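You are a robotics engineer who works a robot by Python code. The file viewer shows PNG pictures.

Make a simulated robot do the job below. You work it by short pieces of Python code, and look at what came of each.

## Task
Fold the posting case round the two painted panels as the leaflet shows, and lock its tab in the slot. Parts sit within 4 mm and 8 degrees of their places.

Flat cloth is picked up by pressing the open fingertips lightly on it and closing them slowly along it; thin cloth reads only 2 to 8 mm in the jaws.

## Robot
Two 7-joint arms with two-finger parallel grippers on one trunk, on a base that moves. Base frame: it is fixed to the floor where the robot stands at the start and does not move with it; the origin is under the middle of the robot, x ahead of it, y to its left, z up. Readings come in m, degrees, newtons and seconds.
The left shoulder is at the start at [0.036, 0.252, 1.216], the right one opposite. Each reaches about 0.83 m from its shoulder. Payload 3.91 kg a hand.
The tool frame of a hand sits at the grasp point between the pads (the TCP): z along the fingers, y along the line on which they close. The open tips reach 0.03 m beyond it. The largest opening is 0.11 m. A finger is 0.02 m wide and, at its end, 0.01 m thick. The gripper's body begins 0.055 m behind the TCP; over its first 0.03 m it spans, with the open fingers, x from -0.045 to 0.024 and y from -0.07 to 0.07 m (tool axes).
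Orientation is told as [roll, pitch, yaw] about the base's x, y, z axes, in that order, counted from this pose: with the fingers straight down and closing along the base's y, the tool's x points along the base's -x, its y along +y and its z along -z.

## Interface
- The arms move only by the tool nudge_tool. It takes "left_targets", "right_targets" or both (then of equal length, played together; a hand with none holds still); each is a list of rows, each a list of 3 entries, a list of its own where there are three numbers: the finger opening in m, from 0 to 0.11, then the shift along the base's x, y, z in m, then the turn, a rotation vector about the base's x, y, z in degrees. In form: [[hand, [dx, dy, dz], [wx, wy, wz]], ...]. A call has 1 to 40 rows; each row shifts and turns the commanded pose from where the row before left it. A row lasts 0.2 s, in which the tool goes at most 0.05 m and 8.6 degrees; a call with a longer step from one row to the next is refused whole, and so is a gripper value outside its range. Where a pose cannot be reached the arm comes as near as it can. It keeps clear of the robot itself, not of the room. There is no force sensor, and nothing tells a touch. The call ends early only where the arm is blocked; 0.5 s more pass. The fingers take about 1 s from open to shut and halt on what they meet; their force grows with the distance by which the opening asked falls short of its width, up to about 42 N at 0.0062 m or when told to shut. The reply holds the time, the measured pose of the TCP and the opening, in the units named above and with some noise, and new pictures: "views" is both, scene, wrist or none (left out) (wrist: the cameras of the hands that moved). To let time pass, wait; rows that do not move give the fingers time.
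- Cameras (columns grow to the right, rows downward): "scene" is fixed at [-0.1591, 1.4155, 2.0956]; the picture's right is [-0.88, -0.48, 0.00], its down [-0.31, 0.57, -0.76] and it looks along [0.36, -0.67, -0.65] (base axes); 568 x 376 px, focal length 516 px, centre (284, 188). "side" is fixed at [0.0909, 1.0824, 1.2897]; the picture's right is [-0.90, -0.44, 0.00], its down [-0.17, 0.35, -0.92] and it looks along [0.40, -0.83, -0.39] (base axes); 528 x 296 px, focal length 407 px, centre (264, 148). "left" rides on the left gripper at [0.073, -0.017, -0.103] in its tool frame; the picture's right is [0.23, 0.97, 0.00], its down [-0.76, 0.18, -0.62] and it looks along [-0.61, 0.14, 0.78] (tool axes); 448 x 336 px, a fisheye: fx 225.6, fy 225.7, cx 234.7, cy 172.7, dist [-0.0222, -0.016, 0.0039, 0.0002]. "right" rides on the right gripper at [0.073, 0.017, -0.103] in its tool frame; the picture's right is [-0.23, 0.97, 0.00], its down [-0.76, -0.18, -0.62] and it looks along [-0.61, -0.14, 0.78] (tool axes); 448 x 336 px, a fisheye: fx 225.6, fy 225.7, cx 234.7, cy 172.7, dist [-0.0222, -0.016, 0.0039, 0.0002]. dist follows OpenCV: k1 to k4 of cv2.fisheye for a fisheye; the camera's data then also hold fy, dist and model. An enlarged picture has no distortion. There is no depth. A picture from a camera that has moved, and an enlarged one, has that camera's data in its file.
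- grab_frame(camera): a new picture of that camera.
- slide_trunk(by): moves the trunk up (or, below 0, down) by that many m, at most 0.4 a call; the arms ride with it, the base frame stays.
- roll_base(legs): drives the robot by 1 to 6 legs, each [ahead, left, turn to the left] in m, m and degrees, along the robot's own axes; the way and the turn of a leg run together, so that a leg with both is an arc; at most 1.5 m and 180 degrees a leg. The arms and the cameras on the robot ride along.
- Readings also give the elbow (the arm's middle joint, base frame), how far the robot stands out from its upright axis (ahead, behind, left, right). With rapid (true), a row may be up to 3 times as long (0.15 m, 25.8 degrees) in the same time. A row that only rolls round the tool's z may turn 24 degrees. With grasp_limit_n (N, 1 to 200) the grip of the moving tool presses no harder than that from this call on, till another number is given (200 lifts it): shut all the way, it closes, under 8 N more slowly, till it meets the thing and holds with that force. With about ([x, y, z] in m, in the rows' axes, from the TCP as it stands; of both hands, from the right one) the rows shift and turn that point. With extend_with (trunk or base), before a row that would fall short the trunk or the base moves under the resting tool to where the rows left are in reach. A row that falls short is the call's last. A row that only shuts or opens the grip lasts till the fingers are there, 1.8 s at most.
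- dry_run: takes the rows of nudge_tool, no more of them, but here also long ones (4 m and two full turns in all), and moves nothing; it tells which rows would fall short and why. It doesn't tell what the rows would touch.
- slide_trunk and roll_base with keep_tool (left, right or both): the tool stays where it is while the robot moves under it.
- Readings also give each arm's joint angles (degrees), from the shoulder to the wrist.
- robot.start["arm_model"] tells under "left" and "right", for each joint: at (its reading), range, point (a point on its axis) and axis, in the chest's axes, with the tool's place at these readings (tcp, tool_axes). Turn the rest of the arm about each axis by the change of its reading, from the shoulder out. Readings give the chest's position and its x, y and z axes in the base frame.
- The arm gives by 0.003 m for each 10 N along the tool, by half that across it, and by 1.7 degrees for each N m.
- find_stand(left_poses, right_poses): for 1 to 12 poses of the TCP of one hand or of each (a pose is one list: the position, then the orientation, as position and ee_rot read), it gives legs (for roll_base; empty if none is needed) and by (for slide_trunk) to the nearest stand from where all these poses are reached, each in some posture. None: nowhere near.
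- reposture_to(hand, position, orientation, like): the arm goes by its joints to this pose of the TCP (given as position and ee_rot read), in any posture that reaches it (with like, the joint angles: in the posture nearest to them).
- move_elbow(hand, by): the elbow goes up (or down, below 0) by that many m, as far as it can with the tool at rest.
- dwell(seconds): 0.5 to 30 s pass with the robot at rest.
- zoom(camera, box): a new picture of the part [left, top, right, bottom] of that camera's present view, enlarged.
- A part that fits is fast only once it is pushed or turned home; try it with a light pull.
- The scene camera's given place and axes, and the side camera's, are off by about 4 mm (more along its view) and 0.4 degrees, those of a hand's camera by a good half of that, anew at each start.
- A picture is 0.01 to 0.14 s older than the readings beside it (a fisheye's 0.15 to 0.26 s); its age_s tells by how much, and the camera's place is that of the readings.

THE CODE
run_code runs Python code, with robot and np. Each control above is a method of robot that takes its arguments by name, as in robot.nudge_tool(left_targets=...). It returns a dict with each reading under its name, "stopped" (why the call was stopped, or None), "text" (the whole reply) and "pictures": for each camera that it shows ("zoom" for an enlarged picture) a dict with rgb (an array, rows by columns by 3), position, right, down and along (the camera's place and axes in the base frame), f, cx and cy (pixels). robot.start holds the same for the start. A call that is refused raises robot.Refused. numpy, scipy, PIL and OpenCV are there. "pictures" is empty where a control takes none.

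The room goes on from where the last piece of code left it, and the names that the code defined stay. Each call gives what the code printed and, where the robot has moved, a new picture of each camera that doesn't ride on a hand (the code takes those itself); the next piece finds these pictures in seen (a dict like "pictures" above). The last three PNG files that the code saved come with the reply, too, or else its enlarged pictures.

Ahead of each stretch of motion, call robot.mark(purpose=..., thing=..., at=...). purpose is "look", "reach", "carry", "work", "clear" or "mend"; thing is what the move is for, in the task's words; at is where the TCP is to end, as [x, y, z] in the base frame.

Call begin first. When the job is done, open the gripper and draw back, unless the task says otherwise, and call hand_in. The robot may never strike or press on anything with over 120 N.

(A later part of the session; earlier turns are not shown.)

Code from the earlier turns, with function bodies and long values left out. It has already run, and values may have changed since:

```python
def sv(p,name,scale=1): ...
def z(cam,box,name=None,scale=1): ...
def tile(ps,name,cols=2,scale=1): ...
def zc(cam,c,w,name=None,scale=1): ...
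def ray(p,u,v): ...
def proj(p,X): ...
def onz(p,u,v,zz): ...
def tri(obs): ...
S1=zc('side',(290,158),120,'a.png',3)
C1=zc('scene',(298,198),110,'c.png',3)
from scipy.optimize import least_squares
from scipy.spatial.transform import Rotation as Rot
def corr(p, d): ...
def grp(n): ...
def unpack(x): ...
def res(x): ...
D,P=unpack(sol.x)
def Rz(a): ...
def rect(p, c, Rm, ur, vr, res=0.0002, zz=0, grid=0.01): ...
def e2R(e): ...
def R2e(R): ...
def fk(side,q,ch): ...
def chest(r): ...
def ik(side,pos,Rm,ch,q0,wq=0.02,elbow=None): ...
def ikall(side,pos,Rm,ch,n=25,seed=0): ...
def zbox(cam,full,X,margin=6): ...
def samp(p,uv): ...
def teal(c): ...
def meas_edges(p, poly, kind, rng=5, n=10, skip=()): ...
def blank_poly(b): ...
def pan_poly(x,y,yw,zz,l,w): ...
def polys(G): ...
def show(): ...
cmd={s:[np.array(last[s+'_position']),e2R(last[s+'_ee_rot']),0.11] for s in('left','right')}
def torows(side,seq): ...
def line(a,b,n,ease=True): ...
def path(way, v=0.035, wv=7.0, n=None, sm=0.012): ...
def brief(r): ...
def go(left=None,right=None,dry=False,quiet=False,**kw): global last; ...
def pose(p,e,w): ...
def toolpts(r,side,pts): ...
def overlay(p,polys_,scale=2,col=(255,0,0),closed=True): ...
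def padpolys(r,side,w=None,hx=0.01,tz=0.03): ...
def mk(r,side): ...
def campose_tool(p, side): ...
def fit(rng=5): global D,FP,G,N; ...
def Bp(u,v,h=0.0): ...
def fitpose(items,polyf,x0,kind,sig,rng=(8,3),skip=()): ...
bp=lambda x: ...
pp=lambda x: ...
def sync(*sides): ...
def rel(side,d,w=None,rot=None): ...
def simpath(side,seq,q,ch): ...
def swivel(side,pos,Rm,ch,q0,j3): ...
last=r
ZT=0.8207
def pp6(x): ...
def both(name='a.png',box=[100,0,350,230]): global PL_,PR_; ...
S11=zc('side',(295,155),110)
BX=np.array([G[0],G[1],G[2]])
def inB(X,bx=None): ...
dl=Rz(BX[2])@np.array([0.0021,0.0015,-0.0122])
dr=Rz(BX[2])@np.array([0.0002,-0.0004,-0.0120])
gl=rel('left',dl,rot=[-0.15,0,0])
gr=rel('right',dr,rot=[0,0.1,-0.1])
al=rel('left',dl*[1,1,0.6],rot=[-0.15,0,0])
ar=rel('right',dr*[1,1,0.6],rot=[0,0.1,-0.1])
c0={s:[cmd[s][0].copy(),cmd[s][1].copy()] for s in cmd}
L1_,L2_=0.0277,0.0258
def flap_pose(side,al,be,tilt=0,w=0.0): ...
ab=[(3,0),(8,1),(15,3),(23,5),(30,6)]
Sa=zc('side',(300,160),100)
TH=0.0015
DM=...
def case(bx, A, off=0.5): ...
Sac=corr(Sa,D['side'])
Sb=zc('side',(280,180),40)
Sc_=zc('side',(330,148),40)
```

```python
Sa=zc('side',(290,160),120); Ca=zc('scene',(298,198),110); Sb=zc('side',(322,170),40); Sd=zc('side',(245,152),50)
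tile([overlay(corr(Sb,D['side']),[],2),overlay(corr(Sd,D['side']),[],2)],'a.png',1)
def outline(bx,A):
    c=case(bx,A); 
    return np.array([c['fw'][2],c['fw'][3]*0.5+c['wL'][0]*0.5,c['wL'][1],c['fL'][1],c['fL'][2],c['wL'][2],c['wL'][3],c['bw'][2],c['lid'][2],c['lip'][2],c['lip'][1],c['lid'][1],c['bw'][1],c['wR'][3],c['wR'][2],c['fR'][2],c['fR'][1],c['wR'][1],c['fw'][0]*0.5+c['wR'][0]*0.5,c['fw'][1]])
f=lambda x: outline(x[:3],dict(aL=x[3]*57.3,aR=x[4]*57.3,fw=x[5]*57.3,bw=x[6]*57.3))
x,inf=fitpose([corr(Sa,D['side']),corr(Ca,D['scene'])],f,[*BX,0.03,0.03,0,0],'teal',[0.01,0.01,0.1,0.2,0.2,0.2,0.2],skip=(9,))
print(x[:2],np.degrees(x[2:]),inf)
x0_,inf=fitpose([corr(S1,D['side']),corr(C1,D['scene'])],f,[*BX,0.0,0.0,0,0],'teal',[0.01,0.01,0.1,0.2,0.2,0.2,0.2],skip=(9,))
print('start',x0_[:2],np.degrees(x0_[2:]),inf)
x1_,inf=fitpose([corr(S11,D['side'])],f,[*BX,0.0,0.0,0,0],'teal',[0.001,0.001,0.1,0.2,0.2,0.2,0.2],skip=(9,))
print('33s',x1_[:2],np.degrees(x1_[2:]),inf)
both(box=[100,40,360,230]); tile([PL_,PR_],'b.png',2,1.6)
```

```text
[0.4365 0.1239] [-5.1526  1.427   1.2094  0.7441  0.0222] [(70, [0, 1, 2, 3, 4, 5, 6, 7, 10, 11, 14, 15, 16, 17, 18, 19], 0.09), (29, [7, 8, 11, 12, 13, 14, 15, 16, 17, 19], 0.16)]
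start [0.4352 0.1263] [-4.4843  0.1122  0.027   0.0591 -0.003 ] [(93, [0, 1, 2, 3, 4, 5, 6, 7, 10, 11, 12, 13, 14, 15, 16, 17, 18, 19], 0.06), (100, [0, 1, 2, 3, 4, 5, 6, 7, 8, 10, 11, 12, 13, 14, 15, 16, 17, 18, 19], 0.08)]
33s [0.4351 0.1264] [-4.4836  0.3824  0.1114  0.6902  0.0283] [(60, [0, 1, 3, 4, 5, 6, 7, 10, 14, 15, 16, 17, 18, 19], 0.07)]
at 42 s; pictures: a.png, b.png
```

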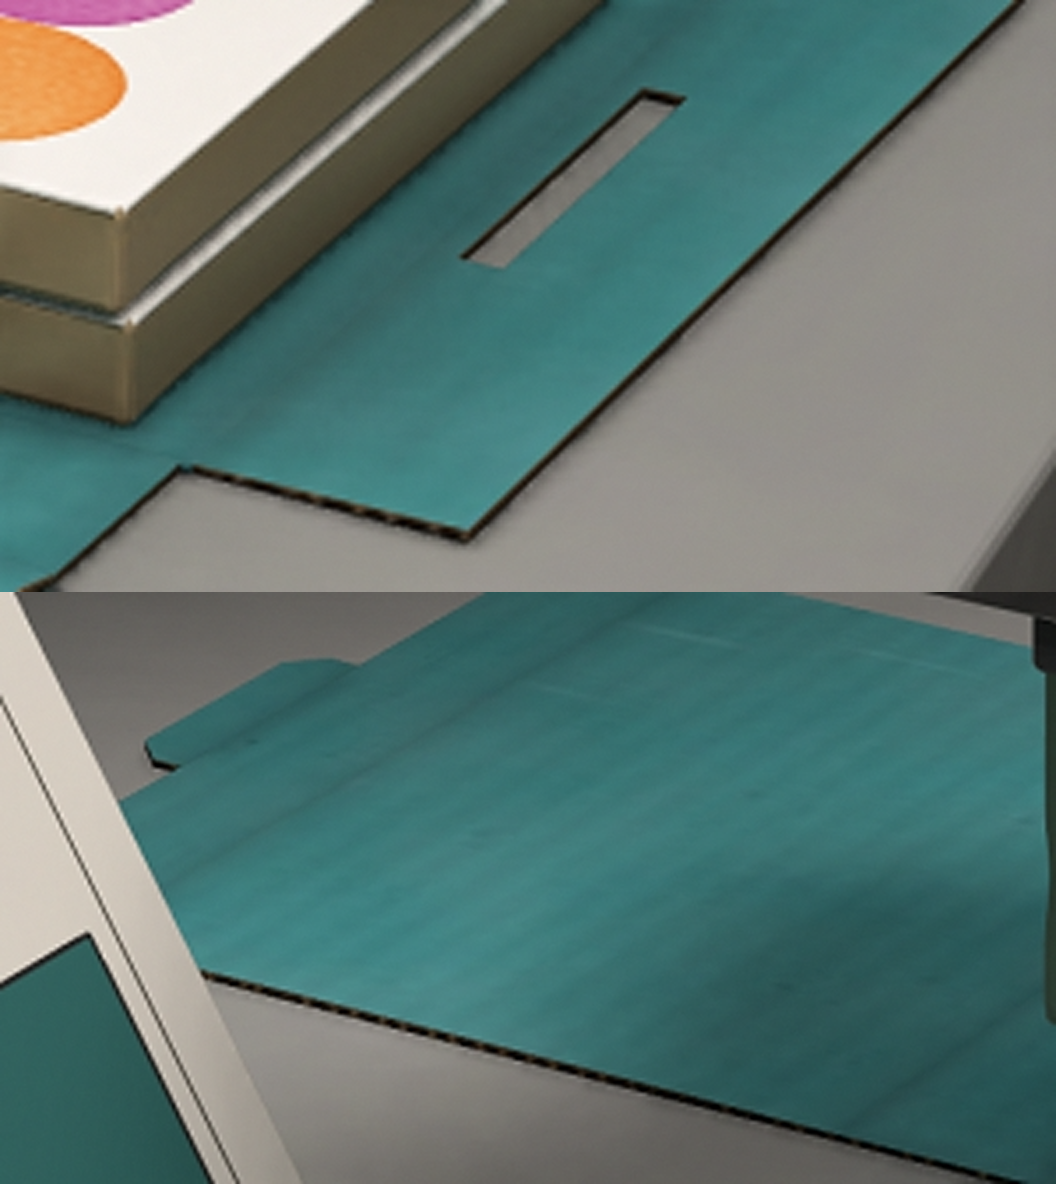

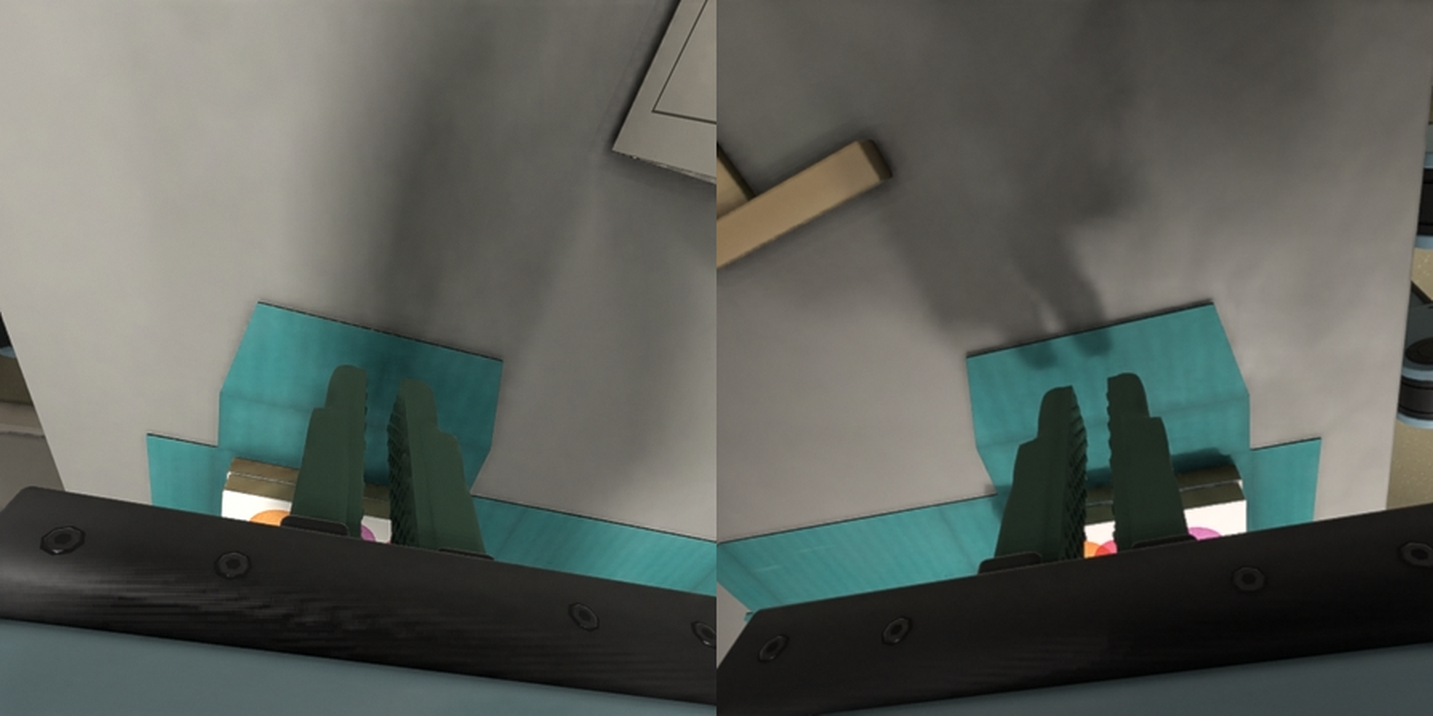

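```python
BX=np.array([0.4365,0.1239,np.radians(-5.15)]); yb=np.degrees(BX[2])
RL=e2R([0,0,yb-90]); RR=e2R([0,0,yb+90])
cmd['left'][2]=cmd['right'][2]=0.045
tl=Bp(0,0.1452+0.003+0.01,0.0302); tr=Bp(0,-(0.1452+0.003+0.01),0.0304)
robot.mark(purpose='mend',thing='side flaps of the posting case',at=list(tr))
sl=path([cmd['left'],(Bp(0,0.157,0.045),RL,0.045),(tl+[0,0,0.004],RL,0.045)],n=5)+line((tl+[0,0,0.004],RL,0.045),(tl,RL,0.045),2)
sr=path([cmd['right'],(Bp(0,-0.157,0.045),RR,0.045),(tr+[0,0,0.004],RR,0.045)],n=5)+line((tr+[0,0,0.004],RR,0.045),(tr,RR,0.045),2)
r=go(left=sl,right=sr,grasp_limit_n=200)
both(box=[140,90,330,230])
Sb=zc('side',(280,182),40); Sc_=zc('side',(335,145),40)
A0=dict(aL=1.4,aR=1.2)
def relhand(side,p,A,skip=(),sig=(0.01,0.01,0.1,0.01)):
    f=lambda x: outline(x[:3],A)+[0,0,x[3]]
    x,inf=fitpose([corr(p,D[side])],f,[*BX,0],'teal',sig,skip=(9,)+tuple(skip))
    w=last[side+'_width']/2
    tips=toolpts(last,side,[(-0.01,-w,0.03),(-0.01,w,0.03),(0.01,-w,0.03),(0.01,w,0.03)])
    print(side,x,inf); print(inB(tips-[0,0,x[3]],x[:3])); print('by readings',inB(tips).mean(0),'cmd',inB(cmd[side][0]))
relhand('left',PL_,A0); relhand('right',PR_,A0)
tile([PL_,PR_],'a.png',2,1.6)
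tile([overlay(corr(s,D['side']),[],2) for s in(Sb,Sc_)],'b.png',1)
```

```text
left [0.4524, 0.2815, 0.8517] [-0.1, 0.0, -94.9] w 0.0447 err [1.7 0.  0.8] [0.  0.1 0.2] q [91.9, 23.1, -100.2, 93.5, 74.8, -75.2, -21.3] elb [0.3419, 0.5541, 1.128]
right [0.4232, -0.0323, 0.8497] [0.2, -0.1, 84.7] w 0.0452 err [ 0.9  1.4 -1.4] [ 0.1  0.2 -0.1] q [58.8, 44.2, -58.6, 108.1, -122.7, 94.2, 148.5] elb [0.2176, -0.2635, 1.0334]
t 44.1 stopped None chest [0.018, 0.201, 1.2217] [0.51, 0.28, 0.423, 0.543]
["left joints allow a turn about the tool's z of: [150.0, -200.0]", "right joints allow a turn about the tool's z of: [40.0, -330.0]"]
left [ 0.4366  0.1248 -0.0925 -0.0009] [(6, [1, 2], 0.01)]
[[-21.0899 147.3107   1.9151]
 [ 23.6089 147.6244   1.8371]
 [-21.2303 167.3102   1.9151]
 [ 23.4685 167.6239   1.8371]]
by readings [  1.6367 158.3908   1.    ] cmd [[ -0.  158.2  30.2]]
right [ 0.437   0.124  -0.0879 -0.    ] [(2, [16], 0.02)]
[[  22.5088 -146.9639   -1.0468]
 [ -22.6905 -146.7577   -0.889 ]
 [  22.4174 -166.9637   -1.0817]
 [ -22.7818 -166.7575   -0.9239]]
by readings [   0.6702 -156.7107   -0.9998] cmd [[   0.  -158.2   30.4]]
at 44 s; pictures: scene, side, a.png, b.png
```

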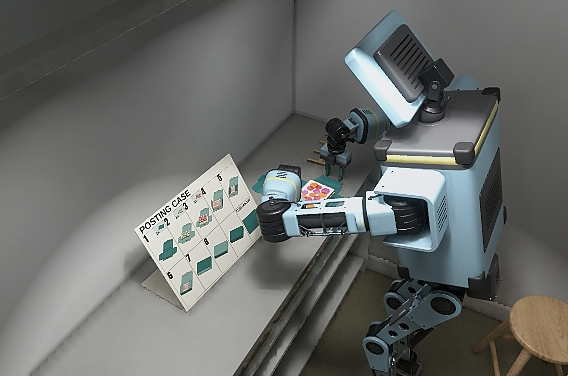

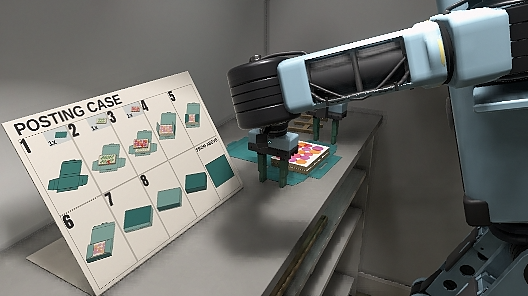

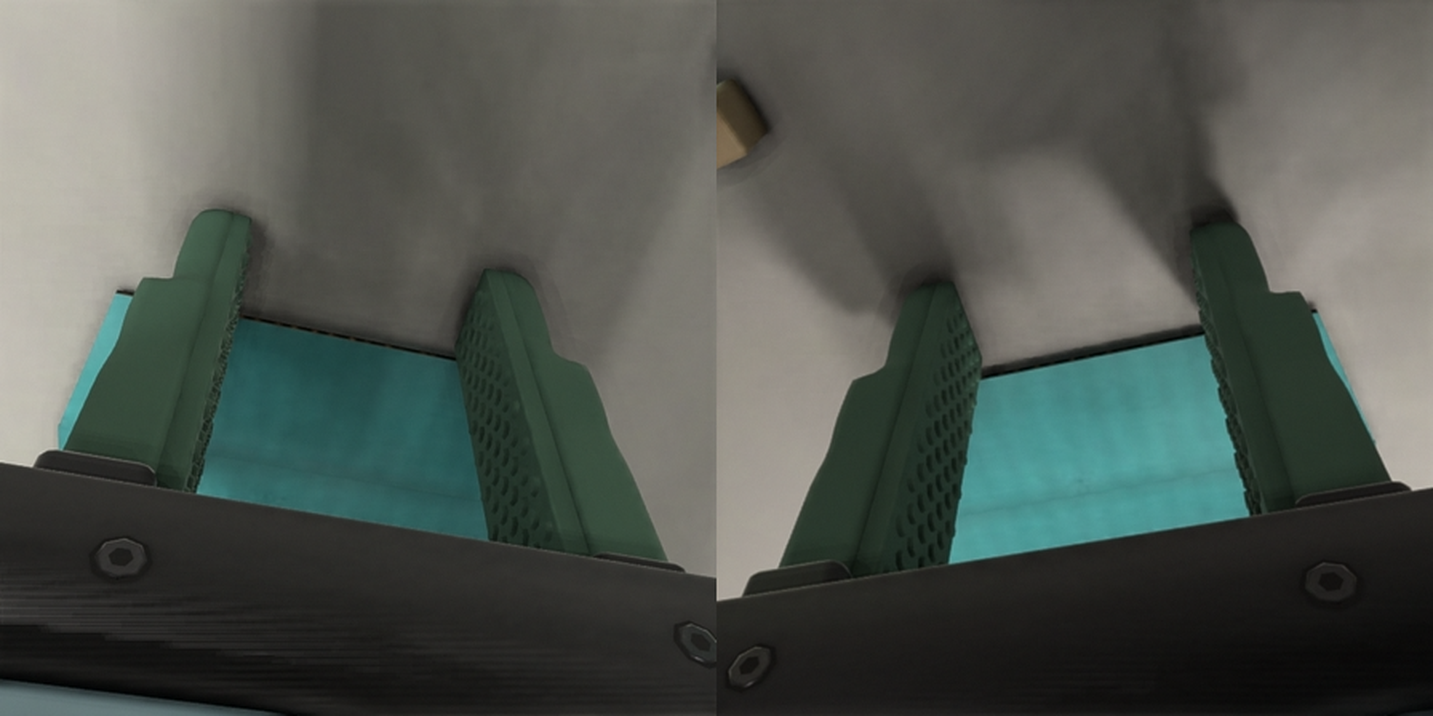

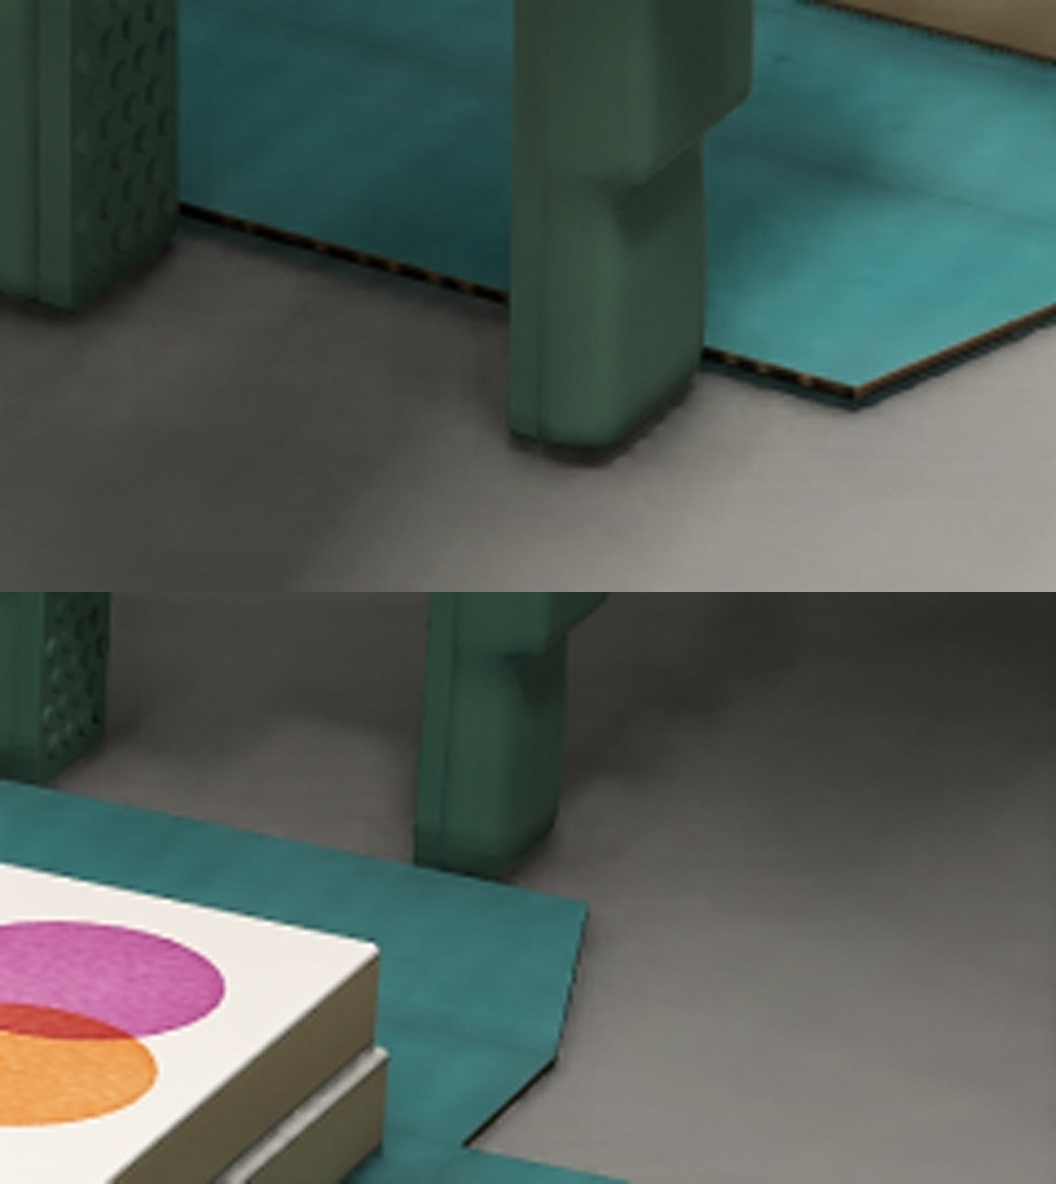

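```python
c0={s:[cmd[s][0].copy(),cmd[s][1].copy()] for s in cmd}
c0['left'][0][2]-=0.0009; c0['right'][0][2]-=0.0003
def push_pose(side,d,h,tilt=0,w=0.045):
    s=1 if side=='left' else -1
    p0,R=c0[side]; corner=p0+R@[-0.01,0,0.03]+Rz(BX[2])@[0,-s*d/1000,h/1000]
    R2=Rot.from_rotvec(Rz(BX[2])[:,0]*np.radians(-s*tilt)).as_matrix()@R
    return (corner-R2@[-0.01,0,0.03],R2,w)
robot.mark(purpose='work',thing='side walls of the posting case',at=list(push_pose('right',70,55)[0]))
ab=[(2.2,0),(4.0,0),(4.8,2.5),(5.5,7),(6.8,14),(9.2,22)]
r=go(left=[push_pose('left',*x) for x in ab],right=[push_pose('right',*x) for x in ab])
both(box=[120,60,340,230]); Sa=zc('side',(300,160),100)
tile([PL_,PR_],'a.png',2,1.6); sv(Sa,'b.png',2.5)
```

```text
left [0.45, 0.2736, 0.8709] [-0.1, 0.5, -94.9] w 0.0447 err [ 0.1  1.3 -1.1] [0.5 0.1 0.3] q [93.5, 22.5, -98.9, 95.0, 75.9, -77.7, -19.9] elb [0.3446, 0.5521, 1.1373]
right [0.4222, -0.0244, 0.8718] [0.2, 0.4, 84.7] w 0.0452 err [-0.9  0.1 -1. ] [-0.4  0.2 -0.2] q [60.6, 43.4, -57.9, 110.0, -121.3, 97.7, 150.4] elb [0.2291, -0.2617, 1.0347]
t 45.8 stopped None chest [0.0181, 0.201, 1.2217] [0.508, 0.28, 0.418, 0.54]
["left joints allow a turn about the tool's z of: [150.0, -220.0]", "right joints allow a turn about the tool's z of: [30.0, -330.0]"]
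at 46 s; pictures: scene, side, a.png, b.png
```

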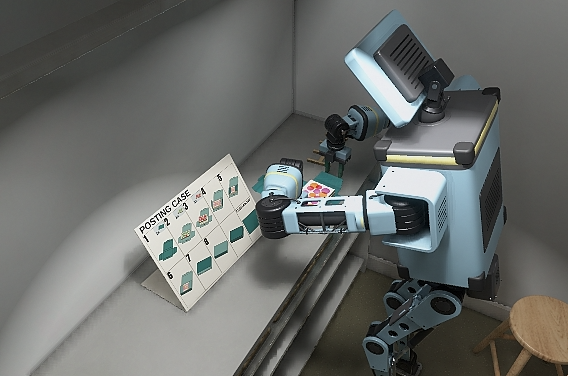

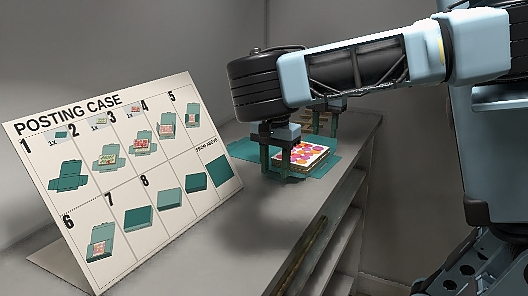

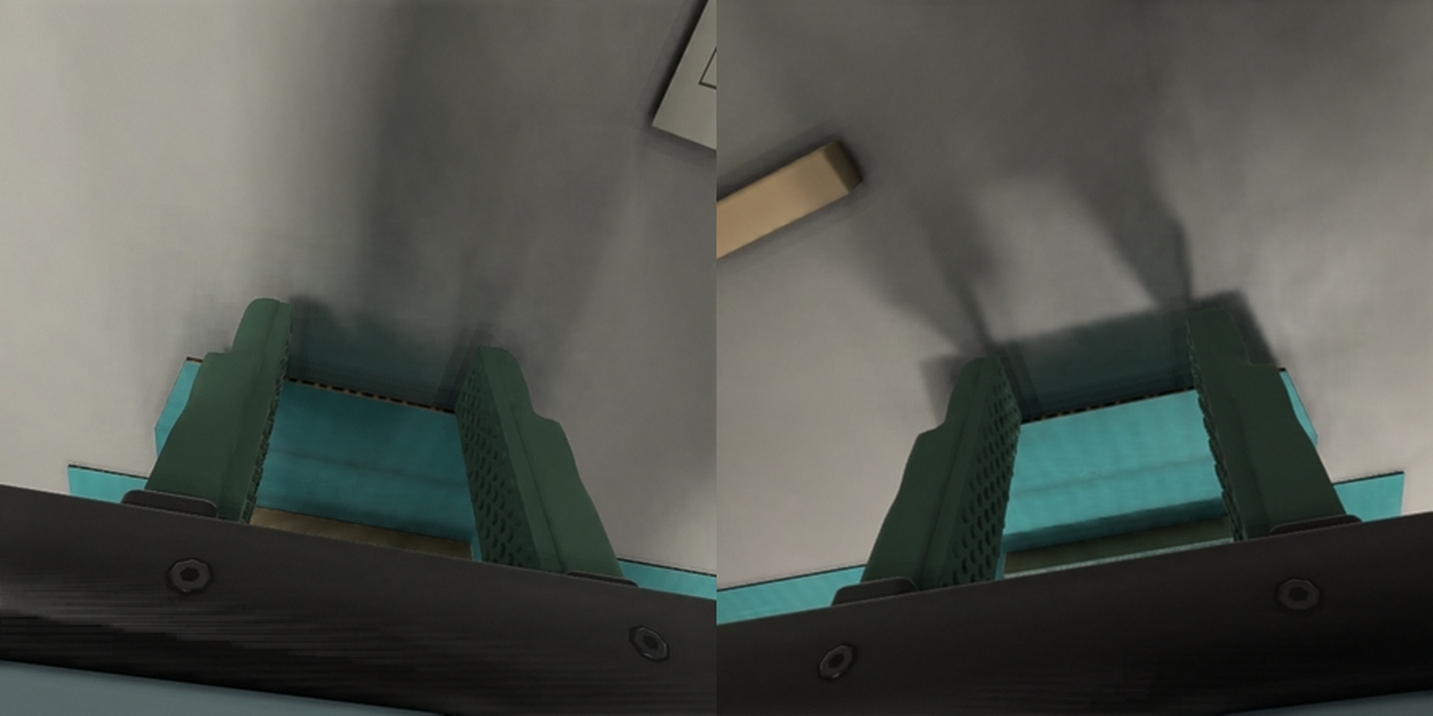

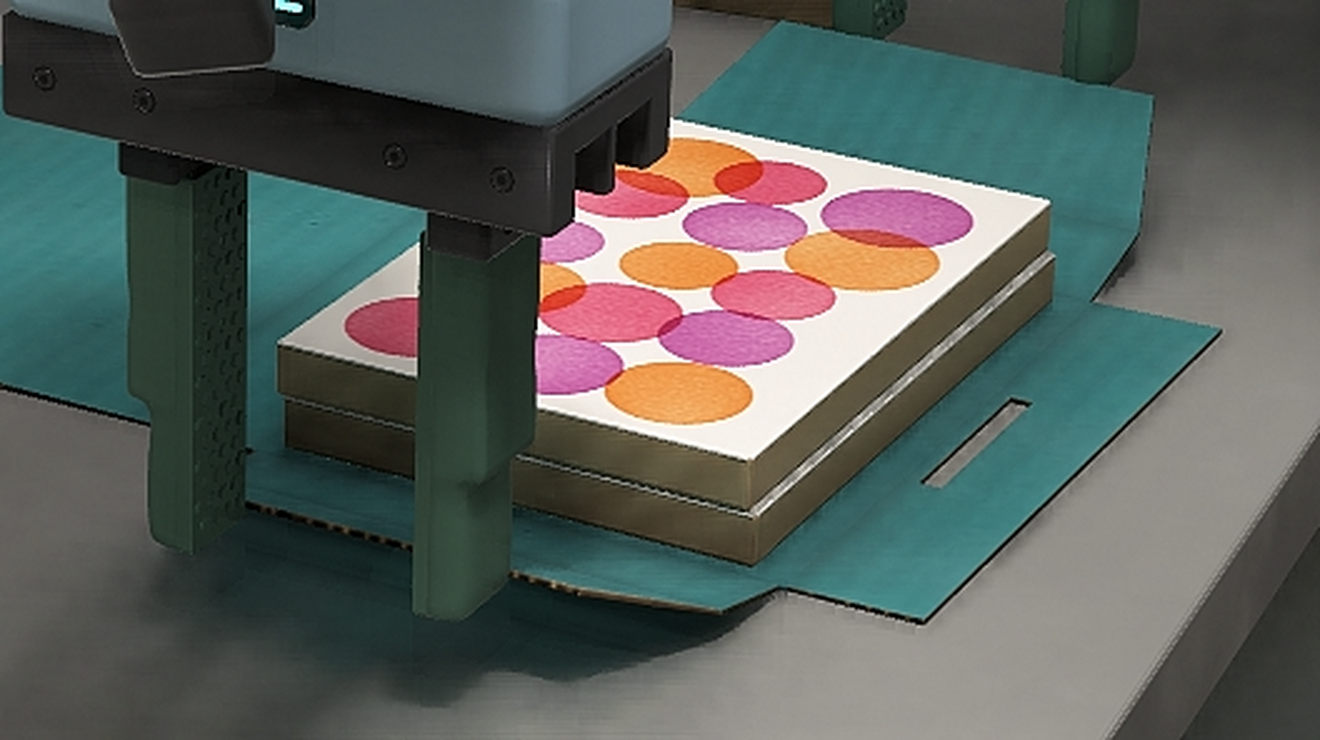

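```python
def onplane(p,uv,axis,val,bx=None):
    bx=BX if bx is None else bx
    o,d=ray(p,*uv); n=Rz(bx[2])[:,axis]; c=np.array([bx[0],bx[1],ZT]); t=(val/1000-(o-c)@n)/(d@n); return inB(o+t*d,bx)[0]
def fitcase(obs,A,free,bx=None,fixbx=False,verbose=True):
    # obs: (pic corrected, part, index, uv, off)
    bx=np.array(BX if bx is None else bx)
    def f(x):
        a=dict(A); a.update({k:v for k,v in zip(free,x[3:])}); r=[]
        for p,part,i,uv,off in obs: r+=list(proj(p,case(x[:3],a,off)[part][i])[0]-np.array(uv))
        return np.r_[r,(x[:3]-bx)/(np.array([0.003,0.003,0.03])*(0.001 if fixbx else 1)),(x[3:]-[A.get(k,0) for k in free])/100]
    s=least_squares(f,np.r_[bx,[A.get(k,0) for k in free]],x_scale=[0.001,0.001,0.01]+[1]*len(free))
    a=dict(A); a.update({k:round(float(v),1) for k,v in zip(free,s.x[3:])})
    if verbose: print(s.x[:2],np.degrees(s.x[2]),a,'res',np.round(s.fun[:2*len(obs)],1))
    return s.x[:3],a
p=corr(Sa,D['side']); k=2.5
ob=[(p,'fR',1,(1153/k,96/k),0.5),(p,'fR',2,(779/k,20/k),0.5),(p,'wR',1,(1140/k,238/k),0.5),(p,'wL',1,(724/k,609/k),0.5),(p,'fL',1,(577/k,588/k),0.5),(p,'fw',1,(1222/k,329/k),0.5),(p,'fw',2,(924/k,620/k),0.5),(p,'wL',0,(778/k,587/k),0.5)]
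bx,A=fitcase(ob,dict(aL=10,bL=15,aR=10,bR=15,fw=0.7),['aL','bL','aR','bR'])
c=case(bx,A,0); print(inB(c['fL'][1]),inB(c['fR'][1]))
```

```text
[0.4359 0.1241] -5.151822514123761 {'aL': 14.5, 'bL': 10.5, 'aR': 10.2, 'bR': 18.5, 'fw': 0.7} res [-0.  -0.1  0.4  0.  -0.5  0.1 -1.2 -0.2  0.7  0.2 -0.2  0.4 -0.2  0.4  1.  -0.6]
[[-46.2038 140.8476  24.448 ]] [[ -46.2127 -139.7921   24.7162]]
at 46 s; pictures: none, as the robot has not moved
```

```python
ab=[(13.5,31),(20,39.5),(28,46.5),(37.5,52),(48,55),(58,56),(68,55),(76,54),(81,53)]
sl=[push_pose('left',*x) for x in ab]; sr=[push_pose('right',*x) for x in ab]
ab2=[(88,50),(94,44),(97,37),(98,30)]
go(left=sl+[push_pose('left',*x) for x in ab2],right=sr+[push_pose('right',*x) for x in ab2],dry=True)
r=go(left=sl,right=sr)
both(box=[100,40,360,230]); Sa=zc('side',(305,150),100)
tile([PL_,PR_],'a.png',2,1.6); sv(Sa,'b.png',2.5)
```

```text
dry 13 every row is in reach
left [0.4449, 0.1991, 0.9031] [-0.1, 0.0, -94.9] w 0.0447 err [ 1.5 -1.7  0.1] [0.  0.1 0.2] q [94.9, 12.0, -95.9, 89.9, 78.2, -81.8, -15.6] elb [0.3586, 0.4937, 1.1433]
right [0.429, 0.0467, 0.9036] [0.2, 0.1, 84.7] w 0.0452 err [-0.6 -0.3 -0.2] [-0.1  0.2 -0.2] q [66.3, 32.9, -60.2, 108.6, -120.7, 104.0, 158.2] elb [0.2714, -0.2126, 1.0351]
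t 48.1 stopped None chest [0.018, 0.201, 1.2216] [0.503, 0.28, 0.353, 0.485]
["left joints allow a turn about the tool's z of: [150.0, -210.0]", "right joints allow a turn about the tool's z of: [20.0, -340.0]"]
at 48 s; pictures: scene, side, a.png, b.png
```

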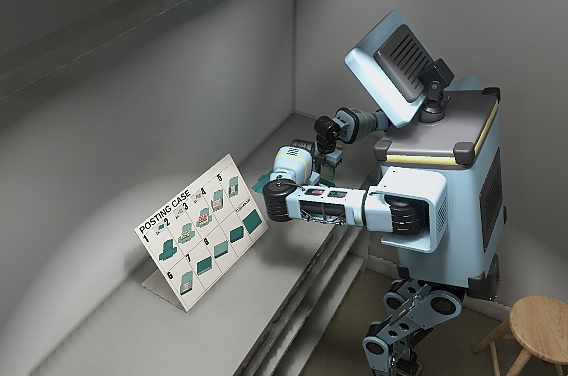

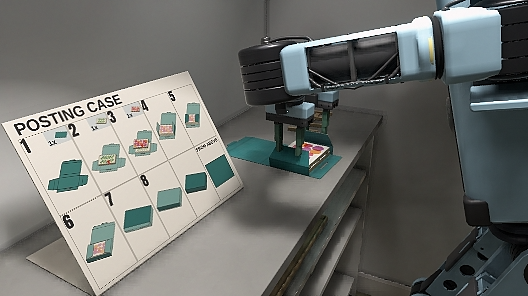

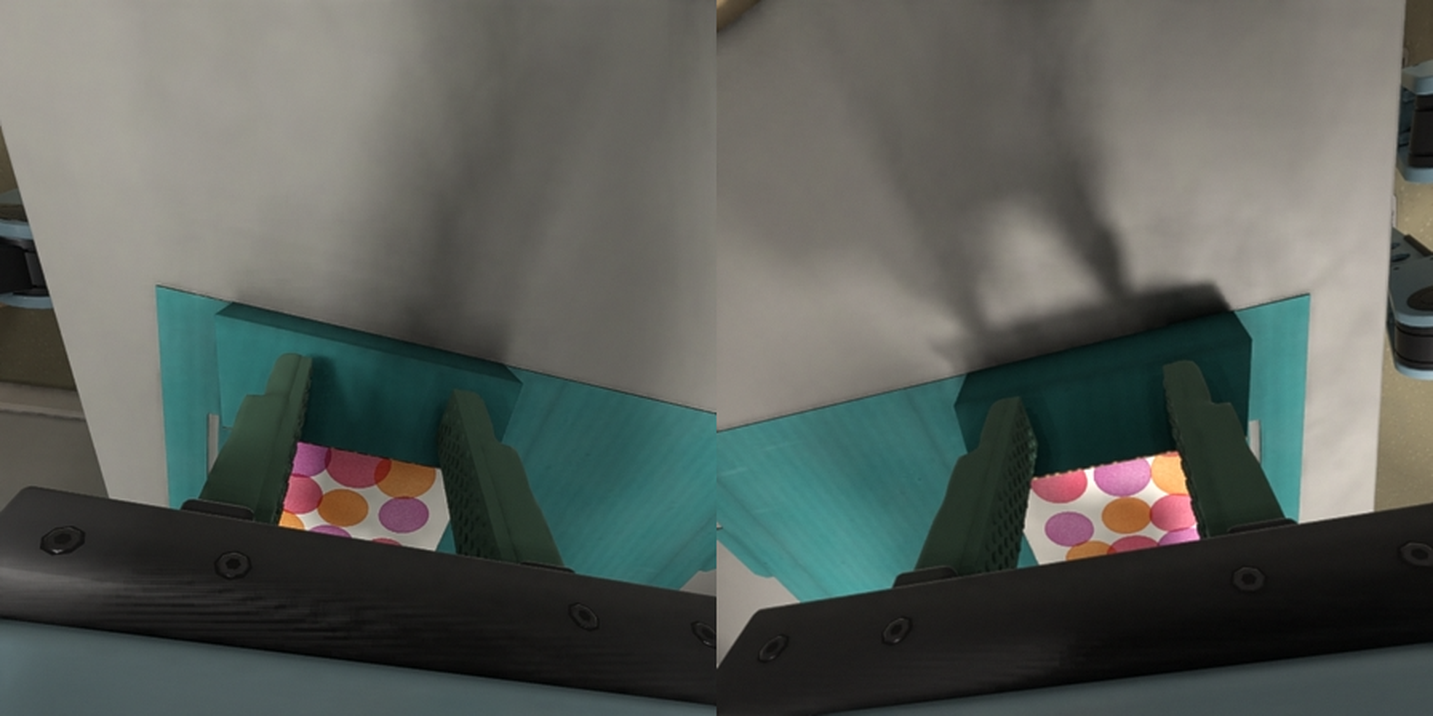

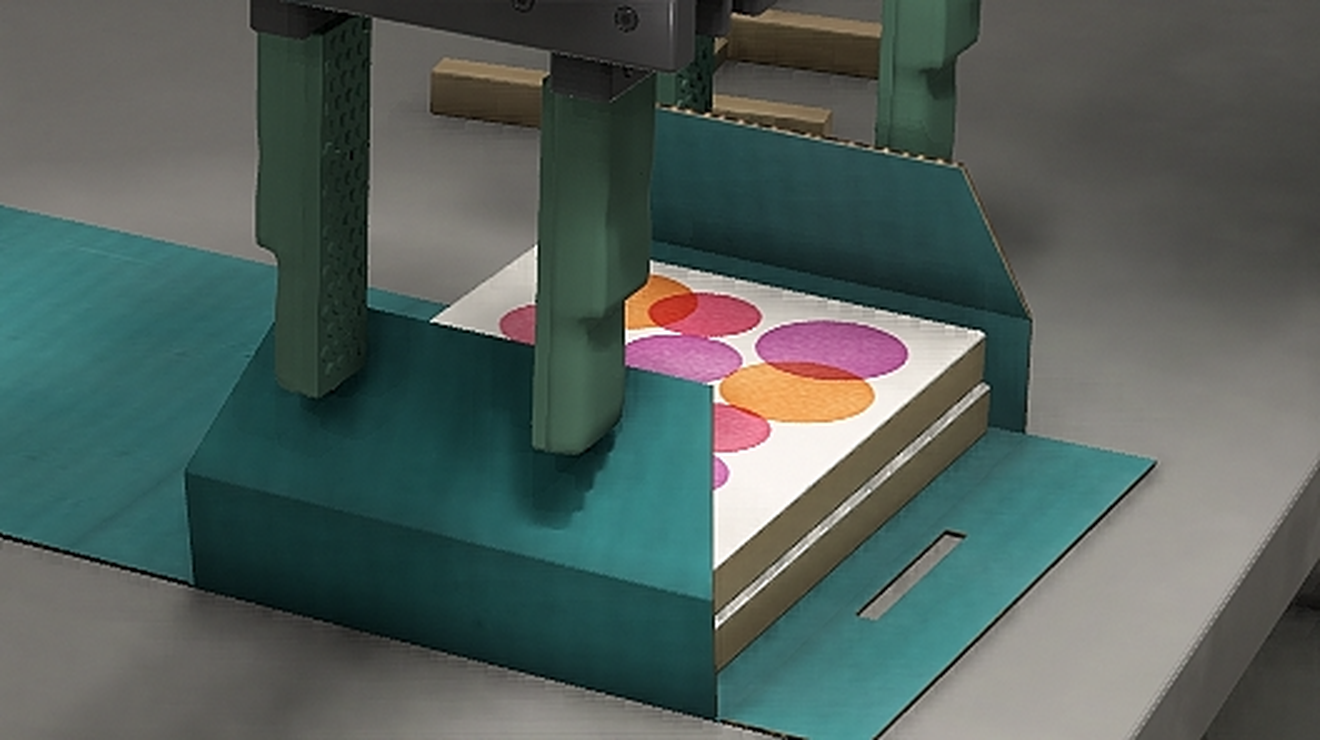

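```python
p=corr(Sa,D['side']); k=2.5
ob=[(p,'fR',1,(959/k,166/k),0.5),(p,'wR',1,(1029/k,320/k),0.5),(p,'wR',0,(1025/k,431/k),0.5),(p,'wL',1,(714/k,601/k),-0.5),(p,'wL',2,(186/k,471/k),-0.5),(p,'fL',1,(711/k,387/k),-0.5),(p,'fw',1,(1157/k,461/k),0.5),(p,'wL',0,(716/k,718/k),-0.5),(p,'wL',3,(192/k,585/k),-0.5)]
bx,A=fitcase(ob,dict(aL=90,bL=25,aR=90,bR=25,fw=0.7),['aL','bL','aR','bR'])
c=case(bx,A,0); print(inB(c['fL'][1]),inB(c['fR'][1]))
for s in('left','right'): print(inB(cmd[s][0]+cmd[s][1]@[-0.01,0,0.03]))
```

```text
[0.4361 0.1222] -5.02741278441203 {'aL': 79.8, 'bL': 45.1, 'aR': 94.3, 'bR': 16.5, 'fw': 0.7} res [ 0.6  0.4 -0.3 -0.1 -0.7  1.6 -1.2 -0.2 -0.5  0.2  0.7 -1.  -0.2 -1.2 -0.1  0.5  1.7  0.4]
[[-45.9508  57.9991  60.6363]] [[-45.6914 -63.2316  65.5716]]
[[-0.  67.2 52.3]]
[[  0.  -67.2  53.1]]
at 48 s; pictures: none, as the robot has not moved
```

```python
def arc(r_,phis): return [(148.2-(75.5+r_*np.cos(np.radians(f))),28.4+r_*np.sin(np.radians(f))) for f in phis]
ph=[115,126,138,150,162,174,184,184]
sl=[push_pose('left',d,h+0.6) for d,h in arc(28.5,ph)]; sr=[push_pose('right',d,h) for d,h in arc(27,ph)]
robot.mark(purpose='work',thing='side flaps of the posting case',at=list(sr[-1][0]))
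rr=go(left=sl,right=sr,dry=True); assert 'every row' in rr['text']
r=go(left=sl,right=sr)
both(box=[100,40,360,230]); Sa=zc('side',(305,153),90)
tile([PL_,PR_],'a.png',2,1.6); sv(Sa,'b.png',2.5)
```

```text
dry 8 every row is in reach
left [0.4425, 0.1794, 0.8786] [0.0, 0.0, -94.9] w 0.0447 err [ 0.9 -1.3  1.6] [0.  0.  0.2] q [93.1, 8.0, -97.7, 85.4, 76.9, -79.5, -15.3] elb [0.359, 0.4687, 1.1336]
right [0.4311, 0.0655, 0.8781] [-0.1, -0.1, 84.8] w 0.0452 err [-0.1 -0.1  0.8] [ 0.1 -0.1 -0.1] q [65.0, 29.8, -62.4, 105.0, -124.0, 101.4, 158.0] elb [0.2724, -0.1897, 1.0212]
t 50.0 stopped None chest [0.0168, 0.2007, 1.2213] [0.5, 0.28, 0.332, 0.467]
["left joints allow a turn about the tool's z of: [150.0, -210.0]", "right joints allow a turn about the tool's z of: [20.0, -340.0]"]
at 50 s; pictures: scene, side, a.png, b.png
```

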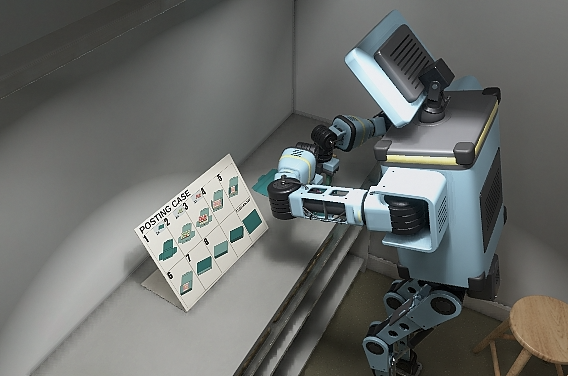

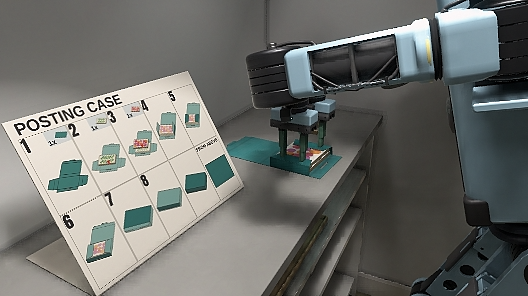

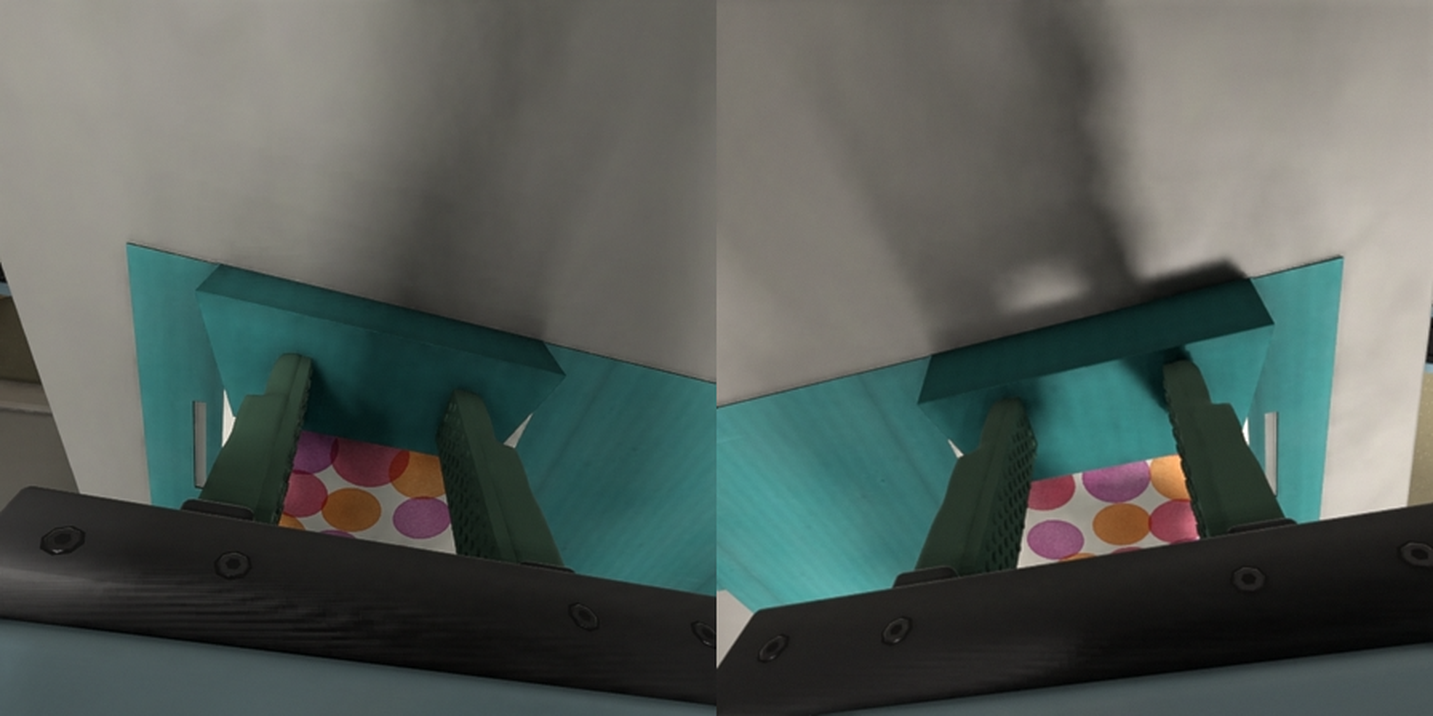

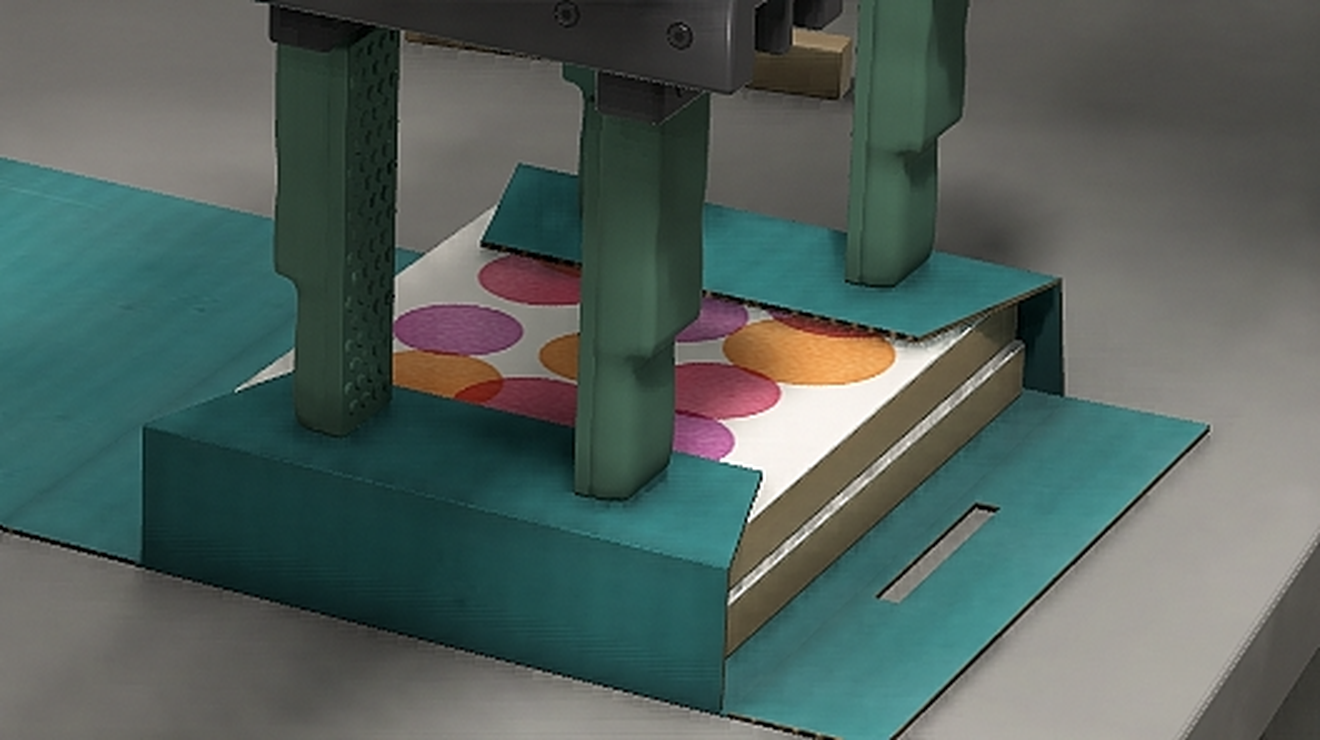

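```python
p=corr(Sa,D['side']); k=2.5; pl_=corr(PL_,D['left']); pr_=corr(PR_,D['right']); m=1.6
ob=[(p,'fR',1,(921/k,334/k),-0.5),(p,'fR',2,(481/k,241/k),-0.5),(p,'wR',1,(1061/k,278/k),-0.5),(p,'wR',2,(520/k,163/k),-0.5),(p,'wL',1,(728/k,567/k),-0.5),(p,'wL',2,(143/k,428/k),-0.5),(p,'fL',1,(761/k,472/k),-0.5),(p,'fw',1,(1210/k,426/k),0.5),(p,'wL',0,(721/k,710/k),-0.5),(p,'wL',3,(143/k,565/k),-0.5),
 (pl_,'fw',2,(127/m,243/m),0.5),(pl_,'wL',1,(194/m,290/m),-0.5),(pl_,'wL',2,(566/m,375/m),-0.5),(pl_,'wL',0,(222/m,264/m),-0.5),(pl_,'wL',3,(545/m,341/m),-0.5),
 (pr_,'fw',1,((1343-717)/m,256/m),0.5),(pr_,'wR',1,((1274-717)/m,323/m),-0.5),(pr_,'wR',2,((917-717)/m,402/m),-0.5),(pr_,'wR',0,((1250-717)/m,279/m),-0.5),(pr_,'wR',3,((932-717)/m,355/m),-0.5)]
bx,A=fitcase(ob,dict(aL=90,bL=90,aR=90,bR=90,fw=0.7),['aL','bL','aR','bR'])
BX=bx; yb=np.degrees(BX[2])
def tpose(u,v,h,yaw,pitch=0,w=0.0,pt=(0,0,0.03),roll=0):
    # tool point pt placed at (u,v,h) mm of the case frame; pitch>0: hand's top leans to +u
    R=Rz(BX[2])@Rot.from_euler('x',roll,degrees=True).as_matrix()@Rot.from_euler('y',pitch,degrees=True).as_matrix()@e2R([0,0,yaw])
    return (Bp(u/1000,v/1000,h/1000)-R@np.array(pt),R,w)
hold=tpose(30,0,45,180,12,0.10,pt=(0.01,0,0.03))
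fl=tpose(-91,0,10,0,0,0.07,pt=(-0.01,0,0.03))
sl=path([cmd['left'],tpose(0,64,48,-90,0,0.045),tpose(-45,125,58,-65,0,0.06),tpose(-120,70,50,-15,0,0.07),tpose(-108,5,28,0,0,0.07),fl],v=0.03,wv=7)
sr=path([cmd['right'],tpose(0,-66,48,90,0,0.045),tpose(10,-72,55,110,0,0.07),tpose(25,-40,56,165,8,0.10),hold],n=len(sl))
go(left=sl,right=sr,dry=True)
```

```text
[0.4365 0.1244] -4.8619627641696805 {'aL': 90.3, 'bL': 90.8, 'aR': 100.3, 'bR': 80.0, 'fw': 0.7} res [-1.1  0.5 -0.2 -0.6 -0.2 -0.5 -0.2 -0.1 -1.3  2.3 -1.2  1.2 -0.3 -0.  -1.5  0.5 -1.4  3.3 -1.7  2.2 -0.9  2.8  0.5  1.8 -1.2  0.7 -0.8  1.5 -3.1
  0.3  1.8  1.4  1.8 -0.8 -0.4  1.   0.6 -0.7  0.2  0.1]
dry 19 every row is in reach
at 50 s; pictures: scene, side
```

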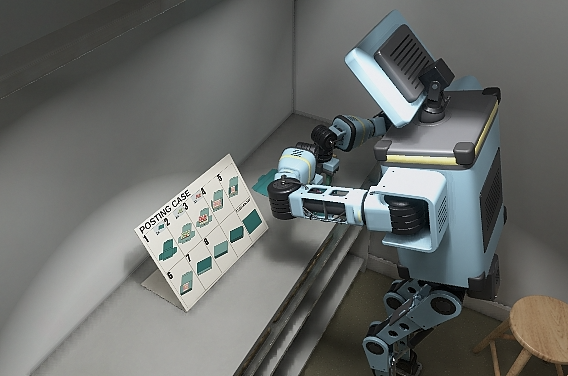

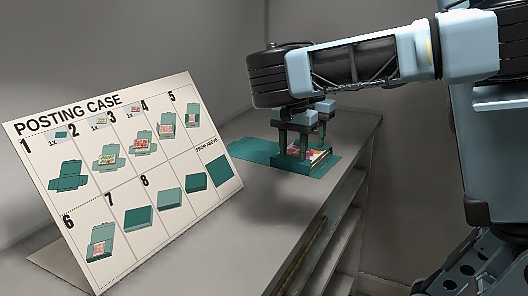

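```python
d=Rz(BX[2])@np.array([0,-0.004,-0.0005])
a=rel('left',d)
r=go(left=line(cmd['left'],a,2)+[a],quiet=True)
robot.mark(purpose='clear',thing='side flaps of the posting case',at=list(tpose(0,-70,52,90)[0]))
r=go(left=path([cmd['left'],tpose(0,58,38,-90,0,0.045),tpose(-5,75,55,-88,0,0.045)],n=4),right=path([cmd['right'],tpose(0,-61,38,90,0,0.045),tpose(3,-72,56,95,0,0.05)],n=4))
both(box=[100,40,360,230]); Sa=zc('side',(305,153),90)
tile([PL_,PR_],'a.png',2,1.6); sv(Sa,'b.png',2.5)
```

```text
left [0.4378, 0.1975, 0.9054] [0.0, 0.1, -93.0] w 0.0447 err [-0.  -2.1 -0.3] [ 0.1 -0.  -0.1] q [95.3, 11.8, -95.9, 91.3, 78.1, -82.1, -12.2] elb [0.3617, 0.4914, 1.143]
right [0.4321, 0.0538, 0.9085] [-0.1, 0.2, 90.1] w 0.0492 err [-1.2  1.4  1.8] [-0.2 -0.1 -0. ] q [67.6, 32.0, -61.0, 107.8, -120.5, 104.0, 153.3] elb [0.2709, -0.203, 1.0384]
t 52.1 stopped None chest [0.0173, 0.2006, 1.2211] [0.495, 0.28, 0.351, 0.48]
["left joints allow a turn about the tool's z of: [160.0, -200.0]", "right joints allow a turn about the tool's z of: [20.0, -330.0]"]
at 52 s; pictures: scene, side, a.png, b.png
```

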